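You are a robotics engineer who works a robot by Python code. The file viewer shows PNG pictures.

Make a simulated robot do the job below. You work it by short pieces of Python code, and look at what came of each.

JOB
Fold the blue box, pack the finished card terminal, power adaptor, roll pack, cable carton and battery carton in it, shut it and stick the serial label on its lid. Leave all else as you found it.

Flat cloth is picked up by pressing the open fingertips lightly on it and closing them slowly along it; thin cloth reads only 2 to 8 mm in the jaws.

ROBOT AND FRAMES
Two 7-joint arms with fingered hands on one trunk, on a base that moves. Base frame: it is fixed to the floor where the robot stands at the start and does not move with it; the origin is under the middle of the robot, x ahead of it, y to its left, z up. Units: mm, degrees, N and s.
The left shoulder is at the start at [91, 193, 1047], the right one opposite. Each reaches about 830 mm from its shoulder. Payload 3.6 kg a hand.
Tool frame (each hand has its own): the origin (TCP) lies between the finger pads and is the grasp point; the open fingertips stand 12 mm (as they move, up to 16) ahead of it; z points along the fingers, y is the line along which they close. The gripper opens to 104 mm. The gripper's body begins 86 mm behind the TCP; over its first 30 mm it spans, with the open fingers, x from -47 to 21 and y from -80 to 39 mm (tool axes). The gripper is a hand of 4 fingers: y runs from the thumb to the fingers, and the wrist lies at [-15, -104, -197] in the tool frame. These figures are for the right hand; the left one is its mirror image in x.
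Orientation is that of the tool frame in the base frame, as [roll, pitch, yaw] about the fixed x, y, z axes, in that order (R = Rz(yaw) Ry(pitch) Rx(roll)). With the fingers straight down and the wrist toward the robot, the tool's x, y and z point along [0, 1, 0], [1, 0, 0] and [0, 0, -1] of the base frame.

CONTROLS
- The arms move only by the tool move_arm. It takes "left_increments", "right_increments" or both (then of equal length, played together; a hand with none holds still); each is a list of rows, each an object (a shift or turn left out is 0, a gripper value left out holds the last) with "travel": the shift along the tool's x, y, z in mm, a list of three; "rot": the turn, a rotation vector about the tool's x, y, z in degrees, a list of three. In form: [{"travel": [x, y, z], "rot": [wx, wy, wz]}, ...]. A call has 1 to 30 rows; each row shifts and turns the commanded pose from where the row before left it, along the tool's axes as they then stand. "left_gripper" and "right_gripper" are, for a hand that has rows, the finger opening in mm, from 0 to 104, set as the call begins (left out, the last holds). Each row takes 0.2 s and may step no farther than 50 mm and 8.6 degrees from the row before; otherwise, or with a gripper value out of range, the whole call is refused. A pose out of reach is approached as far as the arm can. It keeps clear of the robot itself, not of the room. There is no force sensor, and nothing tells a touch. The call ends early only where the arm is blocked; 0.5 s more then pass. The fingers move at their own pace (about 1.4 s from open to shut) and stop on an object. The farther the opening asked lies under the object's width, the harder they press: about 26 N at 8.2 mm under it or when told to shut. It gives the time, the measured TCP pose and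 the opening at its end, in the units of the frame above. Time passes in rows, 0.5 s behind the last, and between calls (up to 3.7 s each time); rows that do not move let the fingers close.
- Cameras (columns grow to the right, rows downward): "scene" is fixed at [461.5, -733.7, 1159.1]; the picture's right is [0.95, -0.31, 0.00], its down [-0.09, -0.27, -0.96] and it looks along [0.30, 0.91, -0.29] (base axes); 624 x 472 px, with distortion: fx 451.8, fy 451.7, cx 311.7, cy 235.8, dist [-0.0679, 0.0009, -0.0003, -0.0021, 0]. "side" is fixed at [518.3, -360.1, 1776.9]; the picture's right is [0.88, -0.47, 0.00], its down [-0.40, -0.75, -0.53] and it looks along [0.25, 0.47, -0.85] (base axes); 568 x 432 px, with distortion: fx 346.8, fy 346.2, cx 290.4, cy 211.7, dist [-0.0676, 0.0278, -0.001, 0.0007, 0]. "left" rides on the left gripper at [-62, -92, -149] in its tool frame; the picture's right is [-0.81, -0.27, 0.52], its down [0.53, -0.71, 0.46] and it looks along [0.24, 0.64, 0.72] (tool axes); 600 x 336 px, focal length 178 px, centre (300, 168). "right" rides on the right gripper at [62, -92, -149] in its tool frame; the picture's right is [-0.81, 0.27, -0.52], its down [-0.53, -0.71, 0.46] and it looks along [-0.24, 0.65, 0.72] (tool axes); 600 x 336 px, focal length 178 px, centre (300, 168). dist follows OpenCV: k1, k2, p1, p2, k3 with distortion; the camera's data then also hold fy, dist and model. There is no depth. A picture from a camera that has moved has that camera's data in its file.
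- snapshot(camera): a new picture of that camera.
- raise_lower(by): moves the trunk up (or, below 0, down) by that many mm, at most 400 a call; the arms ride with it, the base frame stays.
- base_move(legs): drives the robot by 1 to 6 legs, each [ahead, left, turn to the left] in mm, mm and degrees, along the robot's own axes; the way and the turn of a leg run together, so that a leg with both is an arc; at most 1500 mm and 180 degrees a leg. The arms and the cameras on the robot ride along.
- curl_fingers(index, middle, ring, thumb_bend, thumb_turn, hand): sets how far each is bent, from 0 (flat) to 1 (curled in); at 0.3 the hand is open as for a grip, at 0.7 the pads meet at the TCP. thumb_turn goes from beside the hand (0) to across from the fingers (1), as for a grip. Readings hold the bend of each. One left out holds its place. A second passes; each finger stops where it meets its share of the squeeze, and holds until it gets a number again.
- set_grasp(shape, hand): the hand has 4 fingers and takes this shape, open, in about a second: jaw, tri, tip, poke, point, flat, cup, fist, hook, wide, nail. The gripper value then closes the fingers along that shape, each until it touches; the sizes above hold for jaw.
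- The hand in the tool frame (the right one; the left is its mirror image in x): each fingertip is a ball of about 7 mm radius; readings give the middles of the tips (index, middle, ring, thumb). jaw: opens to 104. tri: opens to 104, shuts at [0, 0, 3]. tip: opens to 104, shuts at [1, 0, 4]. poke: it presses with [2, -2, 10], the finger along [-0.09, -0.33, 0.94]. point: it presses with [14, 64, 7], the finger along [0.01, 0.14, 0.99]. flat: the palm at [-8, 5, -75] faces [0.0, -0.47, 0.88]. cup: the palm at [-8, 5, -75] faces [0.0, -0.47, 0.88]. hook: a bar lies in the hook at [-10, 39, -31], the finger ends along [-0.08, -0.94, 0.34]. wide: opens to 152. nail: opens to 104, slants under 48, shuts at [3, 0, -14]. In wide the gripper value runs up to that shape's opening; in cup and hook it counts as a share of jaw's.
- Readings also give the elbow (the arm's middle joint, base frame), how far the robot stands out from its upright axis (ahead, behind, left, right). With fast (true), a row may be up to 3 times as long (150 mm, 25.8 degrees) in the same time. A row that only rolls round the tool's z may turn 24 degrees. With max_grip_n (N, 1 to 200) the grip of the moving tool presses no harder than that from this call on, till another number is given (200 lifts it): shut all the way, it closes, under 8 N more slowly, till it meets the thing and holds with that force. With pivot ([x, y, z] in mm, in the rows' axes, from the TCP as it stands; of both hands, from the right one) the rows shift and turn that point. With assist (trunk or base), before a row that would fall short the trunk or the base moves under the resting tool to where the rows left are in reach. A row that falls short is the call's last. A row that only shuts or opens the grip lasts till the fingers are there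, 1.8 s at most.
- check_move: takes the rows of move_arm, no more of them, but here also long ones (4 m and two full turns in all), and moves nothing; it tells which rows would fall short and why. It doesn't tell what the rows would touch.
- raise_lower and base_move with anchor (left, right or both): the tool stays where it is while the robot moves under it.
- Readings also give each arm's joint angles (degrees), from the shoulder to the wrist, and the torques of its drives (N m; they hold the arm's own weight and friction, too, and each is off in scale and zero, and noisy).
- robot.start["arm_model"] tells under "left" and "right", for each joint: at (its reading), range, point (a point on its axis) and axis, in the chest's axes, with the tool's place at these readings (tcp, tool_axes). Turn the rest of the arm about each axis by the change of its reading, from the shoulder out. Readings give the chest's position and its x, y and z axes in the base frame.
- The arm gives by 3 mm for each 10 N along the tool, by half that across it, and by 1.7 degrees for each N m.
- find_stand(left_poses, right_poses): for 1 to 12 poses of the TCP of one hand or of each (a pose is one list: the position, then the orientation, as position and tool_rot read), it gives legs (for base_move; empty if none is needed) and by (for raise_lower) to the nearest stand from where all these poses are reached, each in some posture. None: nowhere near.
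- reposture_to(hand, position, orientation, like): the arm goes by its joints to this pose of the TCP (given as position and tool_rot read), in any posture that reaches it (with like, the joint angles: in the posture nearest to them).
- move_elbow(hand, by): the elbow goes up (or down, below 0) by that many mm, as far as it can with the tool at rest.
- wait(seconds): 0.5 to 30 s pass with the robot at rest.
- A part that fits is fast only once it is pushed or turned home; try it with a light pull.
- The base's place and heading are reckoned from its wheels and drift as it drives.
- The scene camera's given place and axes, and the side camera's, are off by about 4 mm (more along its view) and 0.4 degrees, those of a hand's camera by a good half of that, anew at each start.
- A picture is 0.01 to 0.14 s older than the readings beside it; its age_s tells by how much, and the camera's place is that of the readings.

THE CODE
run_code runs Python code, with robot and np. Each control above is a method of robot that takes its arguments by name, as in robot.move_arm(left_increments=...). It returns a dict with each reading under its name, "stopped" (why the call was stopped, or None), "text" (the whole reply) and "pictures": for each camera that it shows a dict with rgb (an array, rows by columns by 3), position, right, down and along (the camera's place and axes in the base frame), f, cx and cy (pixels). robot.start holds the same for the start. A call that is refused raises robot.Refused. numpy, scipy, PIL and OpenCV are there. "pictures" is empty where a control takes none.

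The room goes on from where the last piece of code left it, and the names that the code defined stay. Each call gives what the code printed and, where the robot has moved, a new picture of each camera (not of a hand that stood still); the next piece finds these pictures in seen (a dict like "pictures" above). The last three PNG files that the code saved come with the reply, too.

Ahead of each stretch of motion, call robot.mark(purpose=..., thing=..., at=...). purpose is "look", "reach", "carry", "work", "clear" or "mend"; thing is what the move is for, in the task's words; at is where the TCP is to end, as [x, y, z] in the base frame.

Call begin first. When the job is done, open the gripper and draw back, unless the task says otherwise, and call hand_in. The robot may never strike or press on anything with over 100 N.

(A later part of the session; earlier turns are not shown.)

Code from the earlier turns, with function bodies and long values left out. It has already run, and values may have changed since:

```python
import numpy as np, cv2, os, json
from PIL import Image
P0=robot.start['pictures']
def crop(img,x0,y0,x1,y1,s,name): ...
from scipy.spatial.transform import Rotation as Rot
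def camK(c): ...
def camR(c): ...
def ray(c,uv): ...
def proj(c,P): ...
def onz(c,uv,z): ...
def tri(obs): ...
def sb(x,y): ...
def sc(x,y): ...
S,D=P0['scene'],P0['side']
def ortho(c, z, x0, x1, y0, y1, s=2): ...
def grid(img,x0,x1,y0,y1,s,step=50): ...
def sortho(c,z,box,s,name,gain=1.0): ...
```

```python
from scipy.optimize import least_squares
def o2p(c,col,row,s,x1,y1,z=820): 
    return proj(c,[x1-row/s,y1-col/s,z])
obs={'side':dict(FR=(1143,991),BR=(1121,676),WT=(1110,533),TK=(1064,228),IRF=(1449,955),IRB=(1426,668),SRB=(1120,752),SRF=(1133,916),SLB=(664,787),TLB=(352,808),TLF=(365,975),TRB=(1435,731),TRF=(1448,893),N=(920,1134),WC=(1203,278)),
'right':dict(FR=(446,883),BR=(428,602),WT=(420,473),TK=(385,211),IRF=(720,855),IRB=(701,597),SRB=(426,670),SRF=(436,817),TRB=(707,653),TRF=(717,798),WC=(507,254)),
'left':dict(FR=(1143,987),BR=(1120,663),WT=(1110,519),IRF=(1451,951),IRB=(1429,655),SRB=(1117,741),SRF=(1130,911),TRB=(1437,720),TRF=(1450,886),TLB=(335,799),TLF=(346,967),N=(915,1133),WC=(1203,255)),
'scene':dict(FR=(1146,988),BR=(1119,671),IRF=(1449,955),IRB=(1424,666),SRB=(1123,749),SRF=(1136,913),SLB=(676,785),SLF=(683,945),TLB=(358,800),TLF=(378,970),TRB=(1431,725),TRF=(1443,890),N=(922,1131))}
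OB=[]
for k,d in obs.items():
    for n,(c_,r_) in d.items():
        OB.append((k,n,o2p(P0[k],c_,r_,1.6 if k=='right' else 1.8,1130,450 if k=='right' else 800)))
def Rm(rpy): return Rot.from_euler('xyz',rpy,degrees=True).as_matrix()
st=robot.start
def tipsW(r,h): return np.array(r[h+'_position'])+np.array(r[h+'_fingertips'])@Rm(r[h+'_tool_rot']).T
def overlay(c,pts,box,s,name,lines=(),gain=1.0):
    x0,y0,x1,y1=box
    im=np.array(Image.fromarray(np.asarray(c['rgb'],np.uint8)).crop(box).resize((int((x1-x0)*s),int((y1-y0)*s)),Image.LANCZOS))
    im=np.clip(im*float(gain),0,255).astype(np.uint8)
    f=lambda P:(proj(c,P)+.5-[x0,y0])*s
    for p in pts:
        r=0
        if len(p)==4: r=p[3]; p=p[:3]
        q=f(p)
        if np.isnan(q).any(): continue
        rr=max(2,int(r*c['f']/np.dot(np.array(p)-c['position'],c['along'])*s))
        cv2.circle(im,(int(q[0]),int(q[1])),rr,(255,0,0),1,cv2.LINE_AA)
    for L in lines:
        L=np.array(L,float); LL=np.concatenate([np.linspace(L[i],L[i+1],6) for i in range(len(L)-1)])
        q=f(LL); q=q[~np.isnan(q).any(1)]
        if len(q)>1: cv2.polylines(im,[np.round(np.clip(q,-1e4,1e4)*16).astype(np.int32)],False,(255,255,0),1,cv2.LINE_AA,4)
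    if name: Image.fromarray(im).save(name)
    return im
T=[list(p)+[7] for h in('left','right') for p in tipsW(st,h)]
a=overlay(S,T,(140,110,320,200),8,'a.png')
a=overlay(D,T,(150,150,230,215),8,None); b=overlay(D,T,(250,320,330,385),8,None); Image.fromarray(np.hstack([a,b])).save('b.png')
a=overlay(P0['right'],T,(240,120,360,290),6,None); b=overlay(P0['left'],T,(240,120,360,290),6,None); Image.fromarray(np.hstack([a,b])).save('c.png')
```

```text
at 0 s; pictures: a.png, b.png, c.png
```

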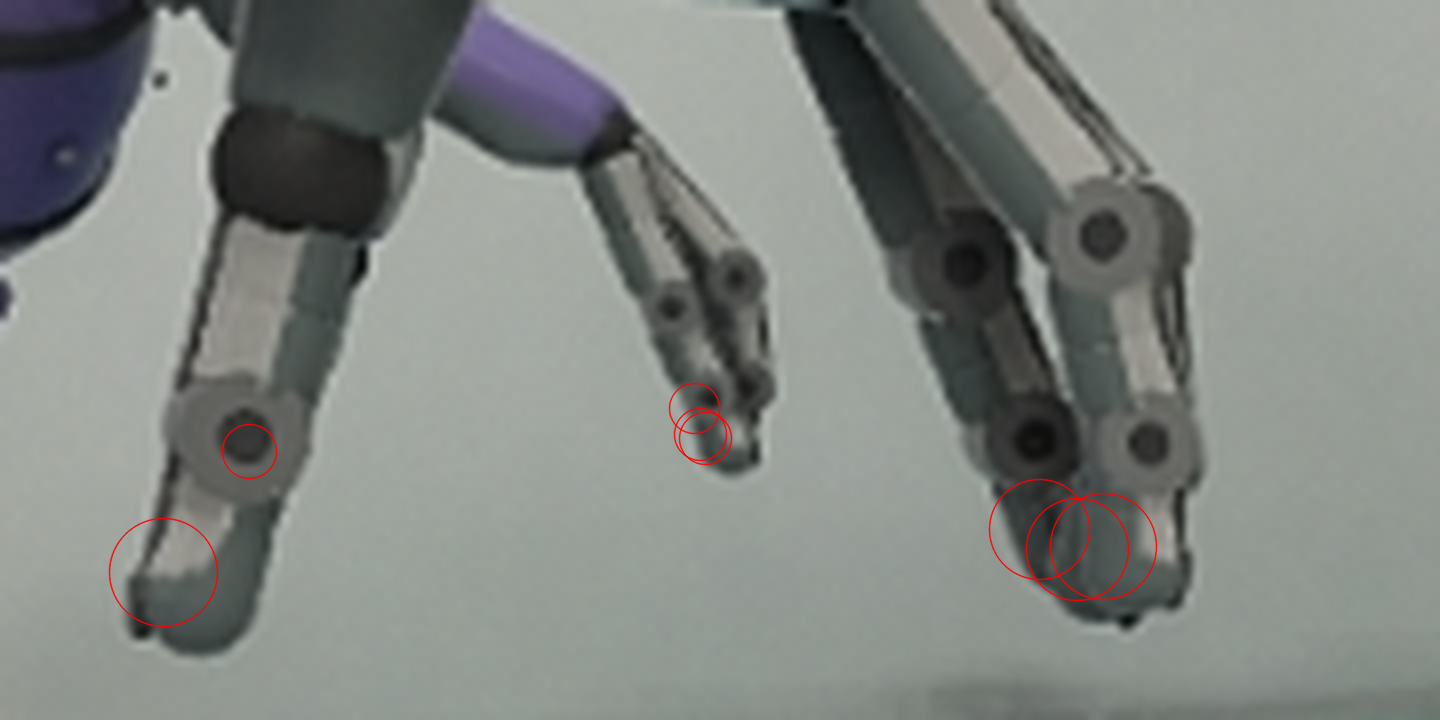

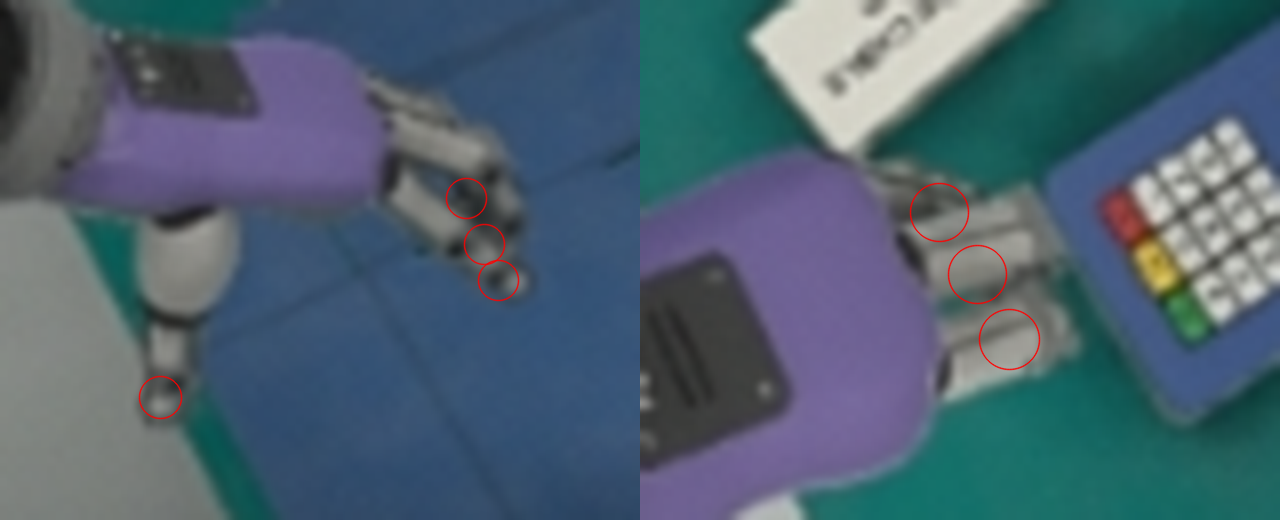

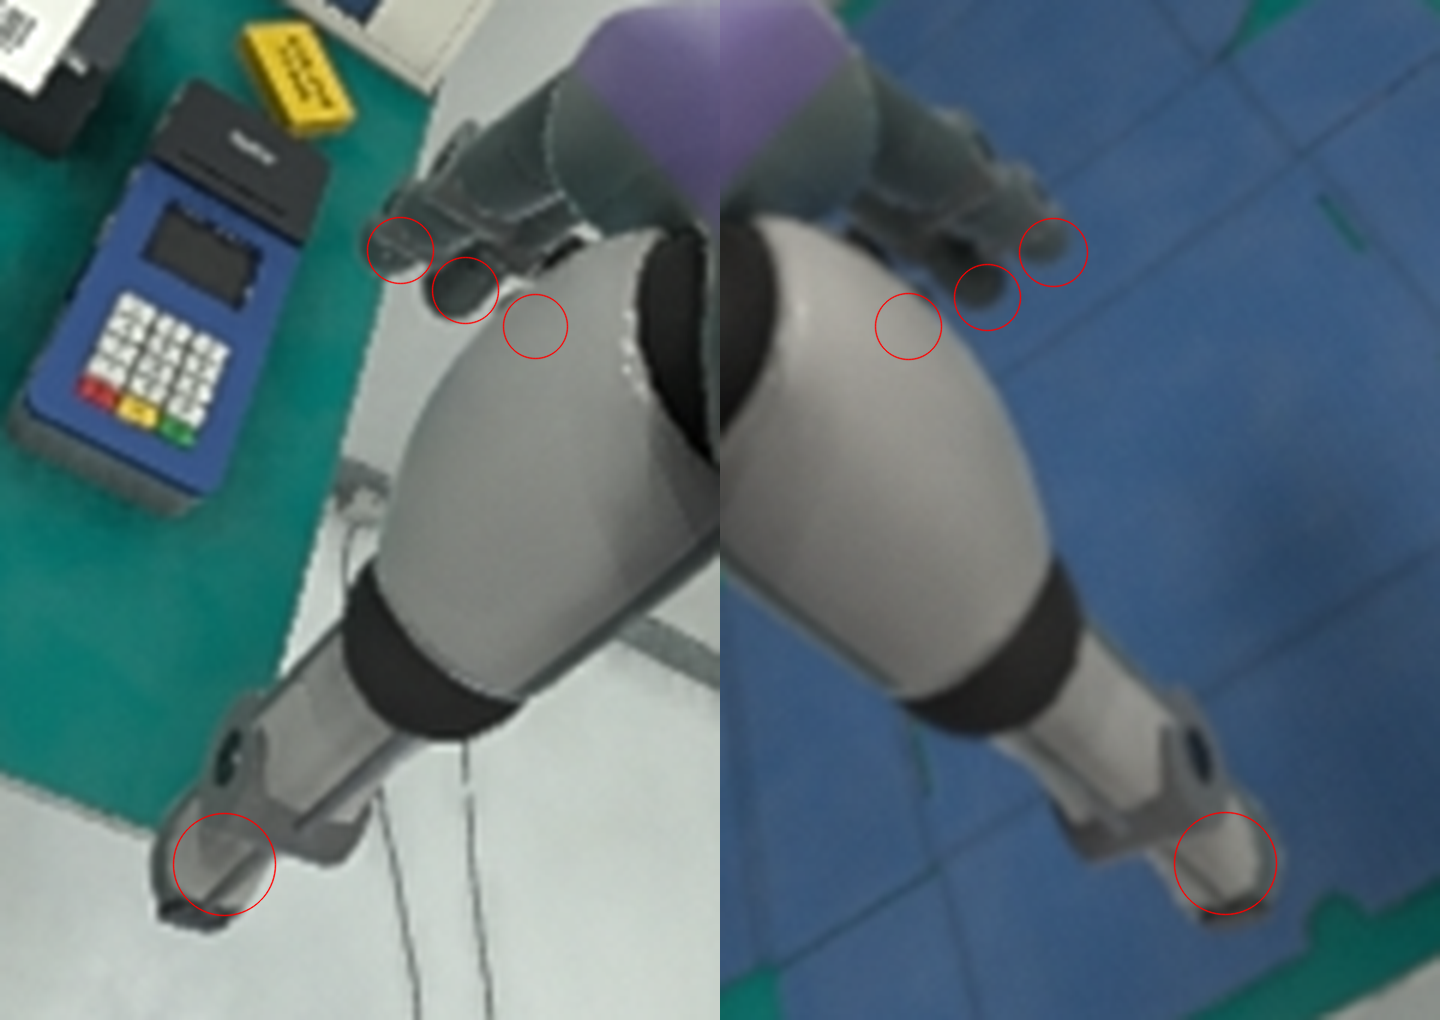

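```python
def ov(x,y,x0,y0,s): return np.array([x0+x/s-.5,y0+y/s-.5])
TL,TR=tipsW(st,'left'),tipsW(st,'right')
KN=[('scene',TR[3],ov(200,597,140,110,8)),('scene',TR[2],ov(1135,563,140,110,8)),('scene',TL[0],ov(732,447,140,110,8)),
('side',TL[3],ov(160,403,150,150,8)),('side',TL[0],ov(507,283,150,150,8)),
('right',TR[0],ov(397,243,240,120,6)),('right',TR[1],ov(457,287,240,120,6)),('right',TR[3],ov(208,868,240,120,6)),
('left',TL[0],ov(317,232,240,120,6)),('left',TL[1],ov(256,279,240,120,6)),('left',TL[3],ov(508,862,240,120,6))]
def corr(c,p):
    c=dict(c); R=camR(c)
    c['position']=np.array(c['position'])+np.array(p[:3])@R
    R2=Rot.from_rotvec(np.radians(p[3:])).as_matrix()@R
    c['right'],c['down'],c['along']=R2
    return c
cams=['scene','side','left','right']
# blank model (u depth, v left)
names=['cx','cy','th','z','a','b','wtu','wtv','tku','tkv','iv','iu','su','sv','tv','nu','wcu','wcv']
x0=np.array([657,300,3.5,821,86,134,166,130,334,118,298,80,46,128,300,-157,305,192.])
def mp(x):
    d=dict(zip(names,x))
    L=dict(FR=(-d['a'],-d['b']),BR=(d['a'],-d['b']),WT=(d['wtu'],-d['wtv']),TK=(d['tku'],-d['tkv']),IRF=(-d['iu'],-d['iv']),IRB=(d['iu'],-d['iv']),SRB=(d['su'],-d['sv']),SRF=(-d['su'],-d['sv']),SLB=(d['su'],d['sv']),SLF=(-d['su'],d['sv']),TLB=(d['su'],d['tv']),TLF=(-d['su'],d['tv']),TRB=(d['su'],-d['tv']),TRF=(-d['su'],-d['tv']),N=(d['nu'],0),WC=(d['wcu'],-d['wcv']))
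    c,s=np.cos(np.radians(d['th'])),np.sin(np.radians(d['th']))
    return {k:np.array([d['cx']+c*u-s*v,d['cy']+s*u+c*v,d['z']]) for k,(u,v) in L.items()}
def res(x):
    M=mp(x[:18]); C={k:corr(P0[k],x[18+6*i:24+6*i]) for i,k in enumerate(cams)}
    r=[(proj(C[k],M[n])-uv)/0.35 for k,n,uv in OB]+[(proj(C[k],p)-uv)/(0.6 if k in('scene','side') else 1.3) for k,p,uv in KN]
    for i,k in enumerate(cams):
        f=1 if i<2 else .55
        r.append(x[18+6*i:24+6*i]/(f*np.array([3,3,5,.3,.3,.3])))
    return np.concatenate(r)
sol=least_squares(res,np.r_[x0,np.zeros(24)],loss='soft_l1')
cov=np.linalg.inv(sol.jac.T@sol.jac)
print({n:(round(v,1),round(e,1)) for n,v,e in zip(names,sol.x.tolist(),np.sqrt(np.diag(cov)).tolist())})
CC={k:sol.x[18+6*i:24+6*i] for i,k in enumerate(cams)}
print({k:np.round(v,2).tolist() for k,v in CC.items()}); print(np.sqrt(np.mean(sol.fun**2)), sol.fun[2*len(OB):2*len(OB)+22])
def cal(pics): return {k:corr(v,CC[k]) for k,v in pics.items()}
C0=cal(P0)
```

```text
{'cx': (654.9, 1.1), 'cy': (301.2, 1.4), 'th': (4.1, 0.1), 'z': (823.0, 1.3), 'a': (87.6, 0.4), 'b': (129.9, 0.7), 'wtu': (167.0, 1.1), 'wtv': (130.4, 0.9), 'tku': (335.3, 1.9), 'tkv': (117.9, 1.4), 'iv': (298.8, 1.0), 'iu': (80.2, 0.5), 'su': (45.6, 0.2), 'sv': (126.0, 0.7), 'tv': (300.3, 1.0), 'nu': (-157.8, 0.7), 'wcu': (303.0, 1.5), 'wcv': (191.8, 1.1)}
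{'scene': [-3.71, -1.57, -1.41, -0.07, 0.05, -0.11], 'side': [-0.97, -0.91, 3.04, 0.02, 0.11, -0.24], 'left': [0.71, 2.44, 2.68, 0.15, -0.34, -0.11], 'right': [1.1, 0.98, 0.86, -0.21, -0.13, 0.14]}
0.6866264714023195 [-0.5 -0.9  0.1  0.4 -2.   0.8  1.2 -0.  -0.6  0.3 -0.5  0.8  0.2  0.3  0.4 -0.4  0.9  0.7  0.1  0.5 -1.4 -1.3]
at 0 s; pictures: none, as the robot has not moved
```

```python
def Rz(a): return Rot.from_euler('z',a,degrees=True).as_matrix()
def Ry(a): return Rot.from_euler('y',a,degrees=True).as_matrix()
def Rx(a): return Rot.from_euler('x',a,degrees=True).as_matrix()
BOX=dict(x=654.9,y=301.2,th=4.1,z=820.0)
def B2W(p,B=None):
    B=B or BOX
    return np.array(p,float)@Rz(B['th']).T+[B['x'],B['y'],B['z']]
def W2B(p,B=None):
    B=B or BOX
    return (np.array(p,float)-[B['x'],B['y'],B['z']])@Rz(B['th'])
def bortho(c,w,box,s,B=None,gain=1.5,step=20,g=True):
    u0,u1,v0,v1=box
    U,V=np.meshgrid(np.arange(u1,u0,-1/s),np.arange(v1,v0,-1/s),indexing='ij')
    uv=np.nan_to_num(proj(c,B2W(np.stack([U,V,np.full_like(U,w)],-1),B)).astype(np.float32),nan=-10)
    im=cv2.remap(np.asarray(c['rgb'],np.uint8),uv[...,0],uv[...,1],cv2.INTER_CUBIC)
    im=np.clip(im*float(gain),0,255).astype(np.uint8)
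    return grid(im,*box,s,step) if g else im
def save(im,n): Image.fromarray(im).save(n)
save(bortho(C0['side'],3,(-200,480,-340,340),2.2),'a.png')
save(bortho(C0['right'],3,(-180,200,-320,-60),4),'b.png')
save(bortho(C0['left'],3,(-180,200,-320,40),4),'c.png')
```

```text
at 0 s; pictures: a.png, b.png, c.png
```

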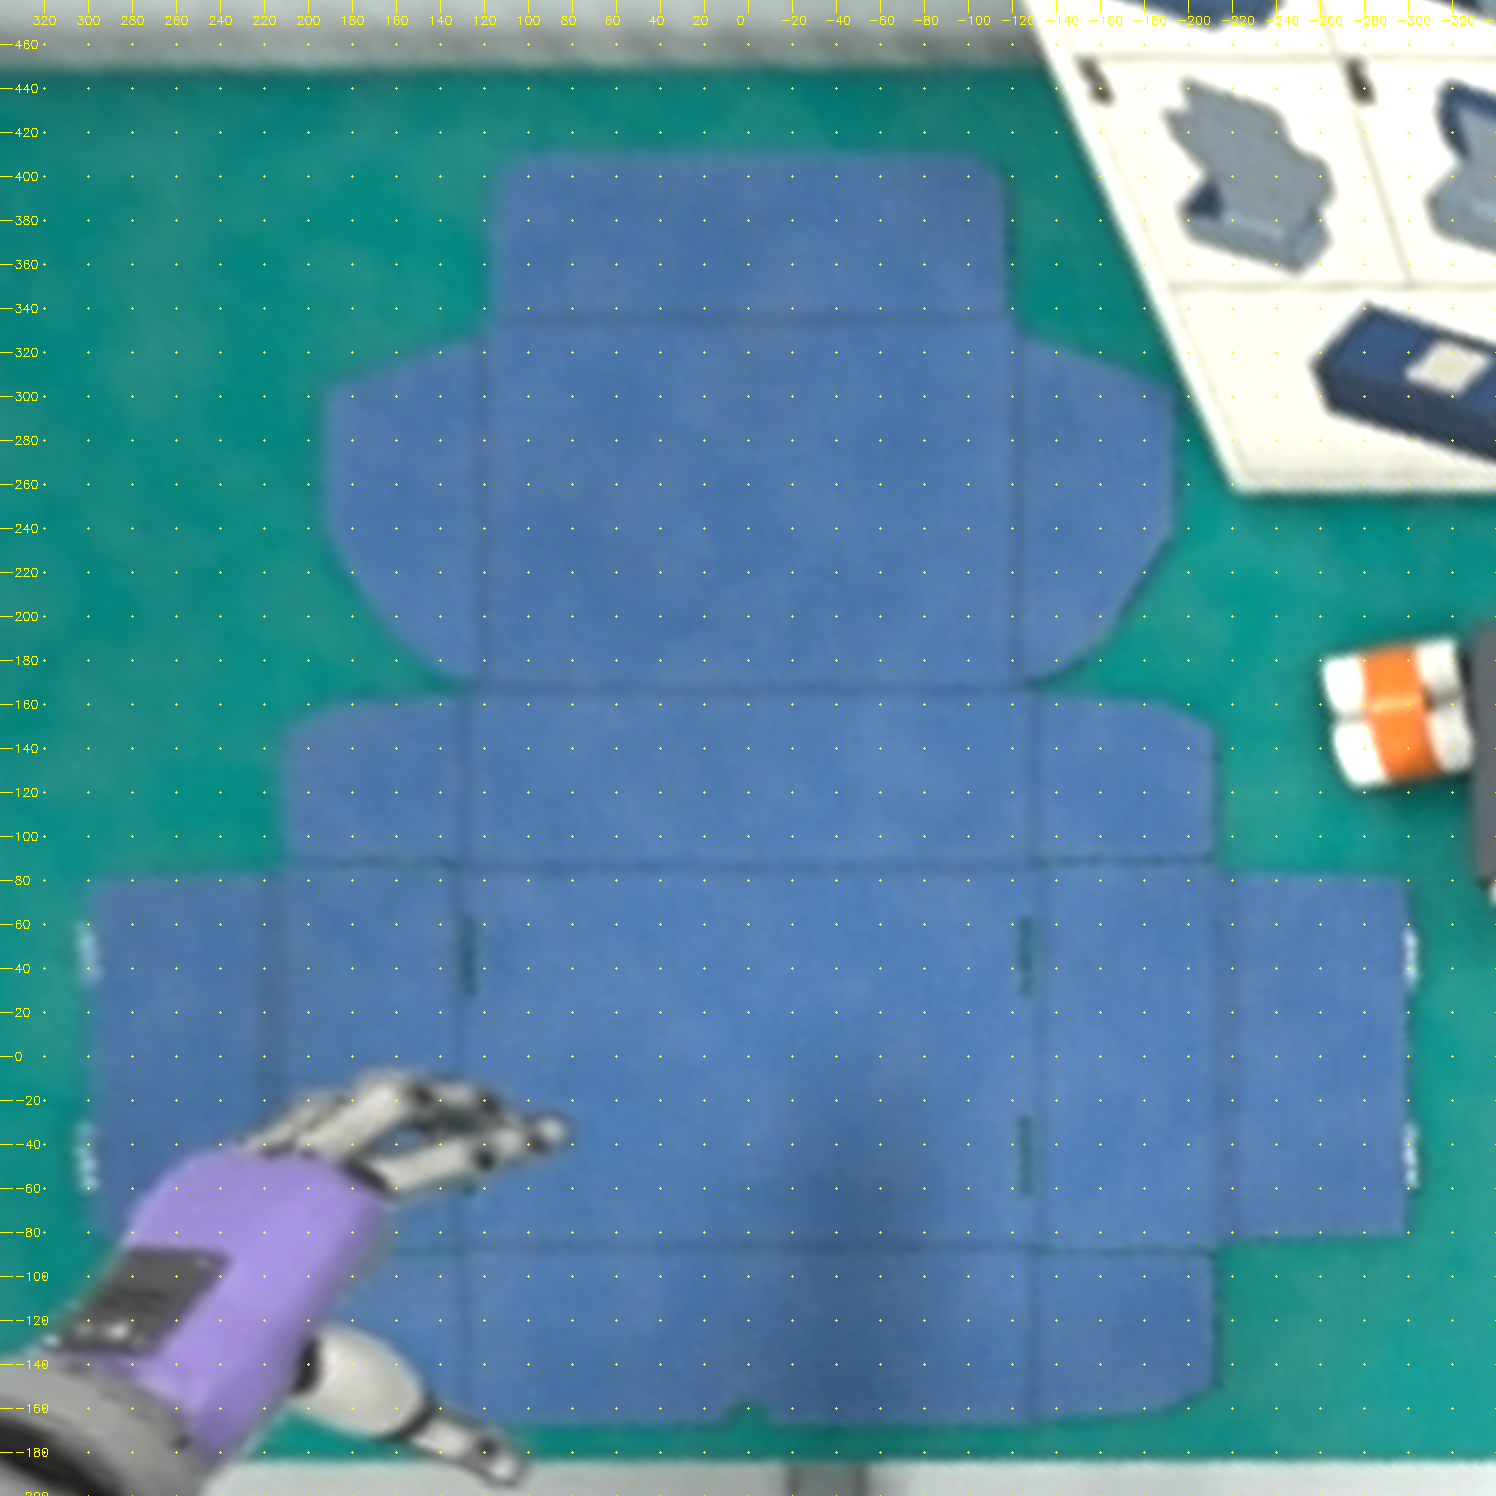

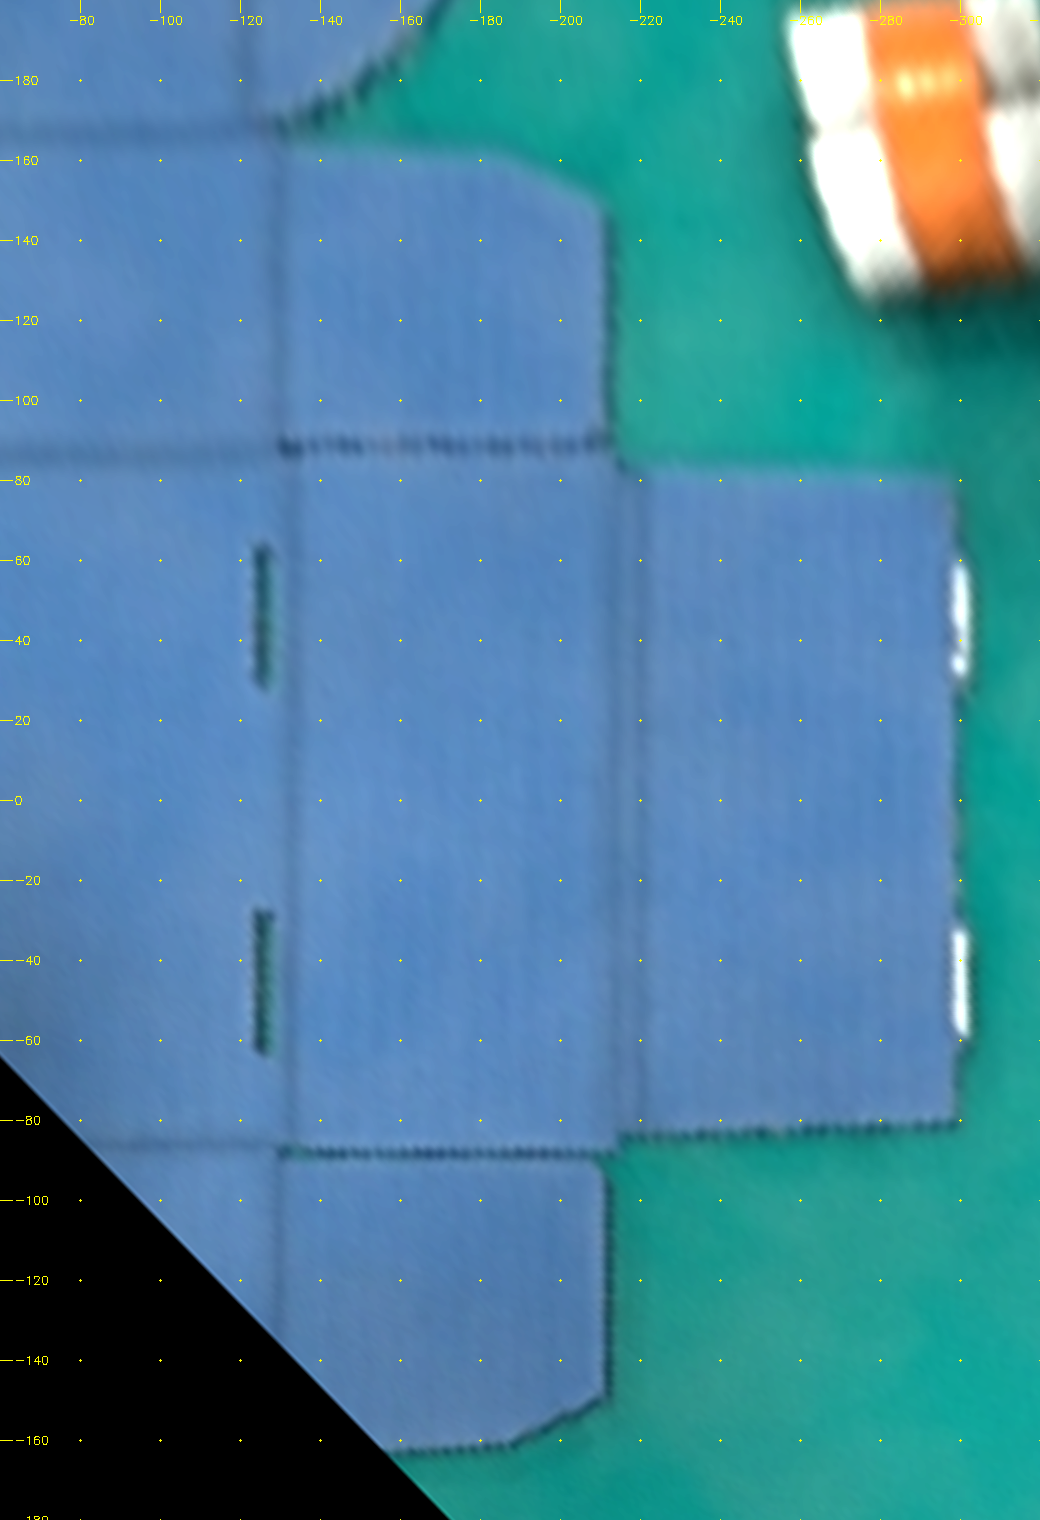

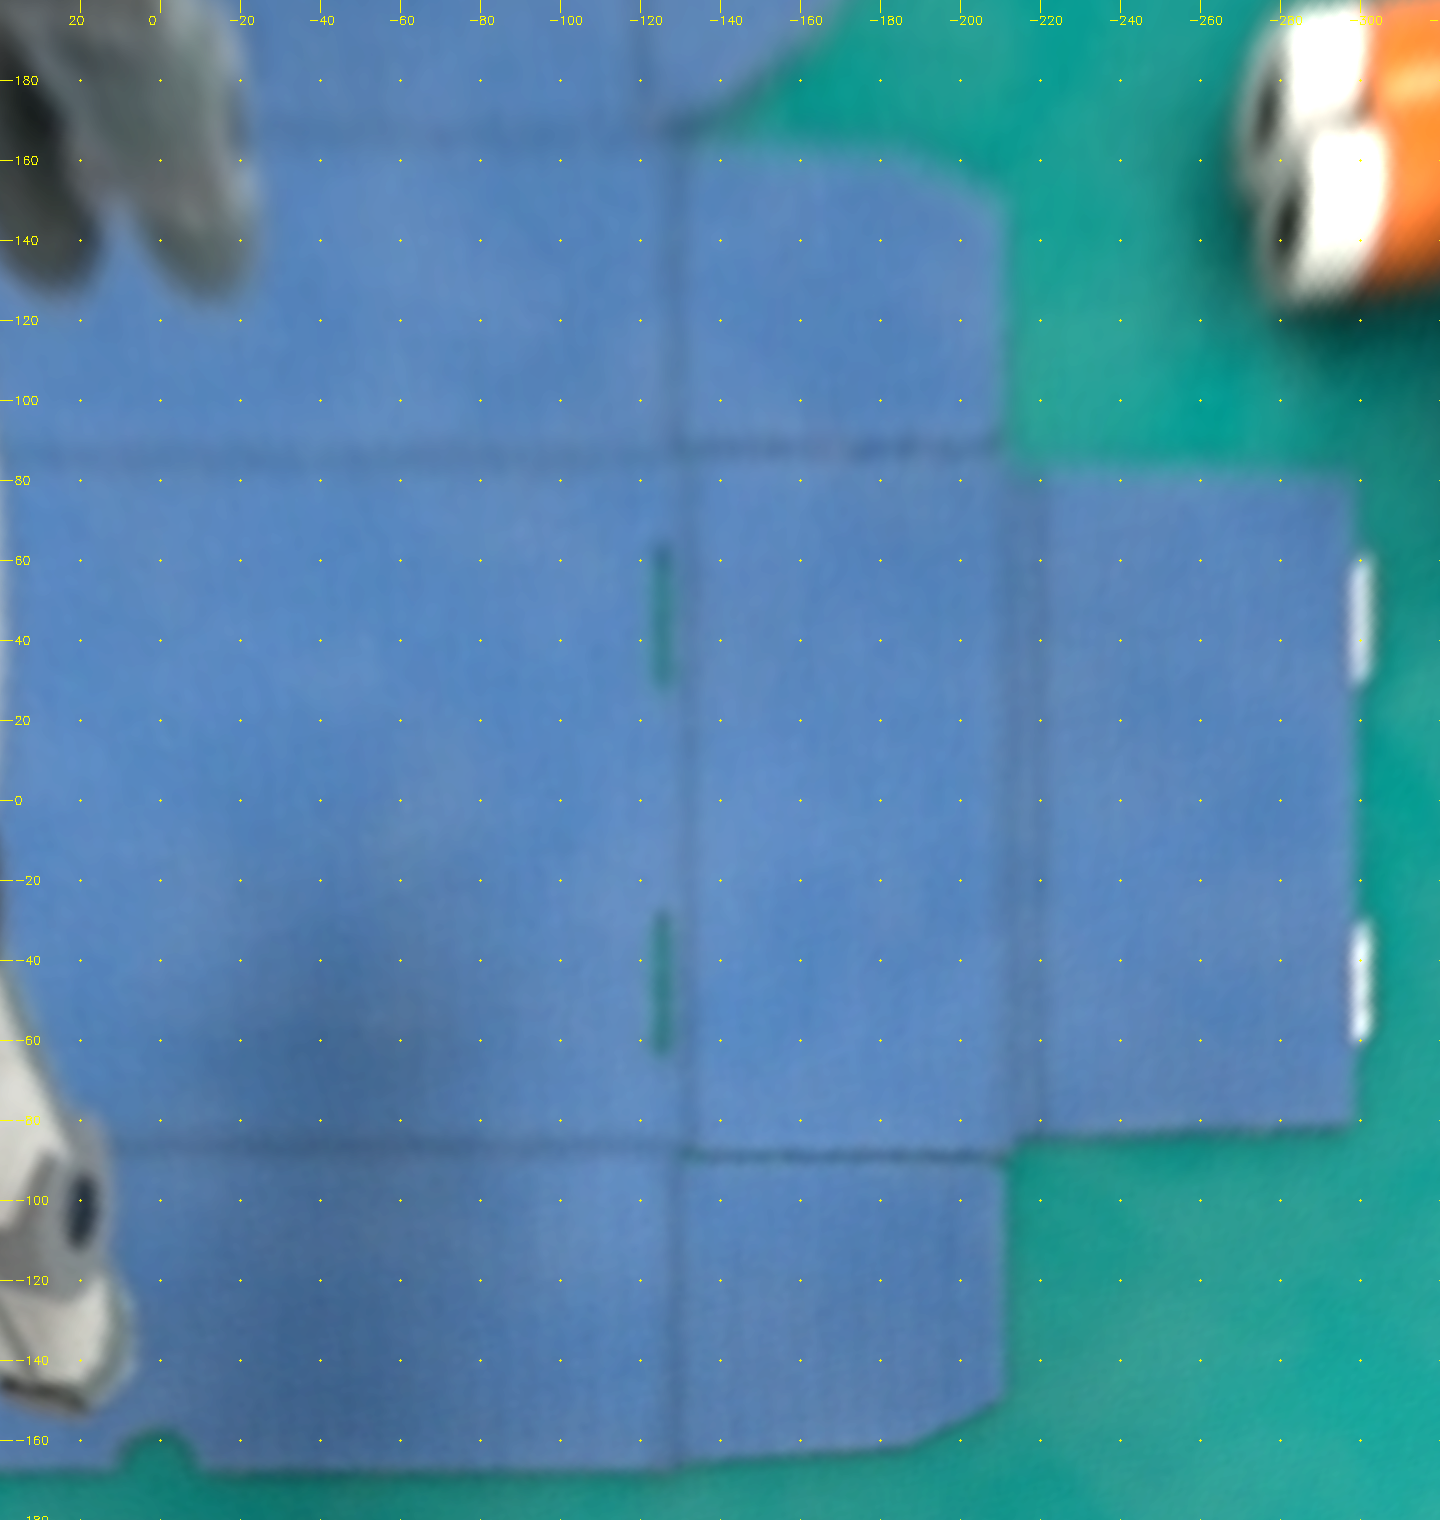

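```python
def tortho(c,r,h,xpl,box,s,gain=1.3):
    # view in tool y (right) / z (down) on plane x=xpl
    y0,y1,z0,z1=box
    Z,Y=np.meshgrid(np.arange(z0,z1,1/s),np.arange(y0,y1,1/s),indexing='ij')
    Pw=np.stack([np.full_like(Y,xpl),Y,Z],-1)@Rm(r[h+'_tool_rot']).T+r[h+'_position']
    uv=np.nan_to_num(proj(c,Pw).astype(np.float32),nan=-10)
    im=np.clip(cv2.remap(np.asarray(c['rgb'],np.uint8),uv[...,0],uv[...,1],cv2.INTER_CUBIC)*float(gain),0,255).astype(np.uint8)
    for z in range(int(np.ceil(z0/20)*20),z1,20):
        cv2.putText(im,str(z),(2,int((z-z0)*s)+4),0,.4,(255,0,0),1)
        for y in range(int(np.ceil(y0/20)*20),y1,20): cv2.circle(im,(int((y-y0)*s),int((z-z0)*s)),1,(255,0,0),-1)
    for y in range(int(np.ceil(y0/20)*20),y1,20): cv2.putText(im,str(y),(int((y-y0)*s)-12,12),0,.4,(255,0,0),1)
    return im
save(tortho(C0['scene'],st,'right',-8,(-240,100,-200,30),4.5),'a.png')
save(bortho(C0['side'],0,(-600,480,-700,520),1.25,step=50),'b.png')
crop(P0['side']['rgb'],0,110,320,432,4,'c.png')
```

```text
at 0 s; pictures: a.png, b.png, c.png
```

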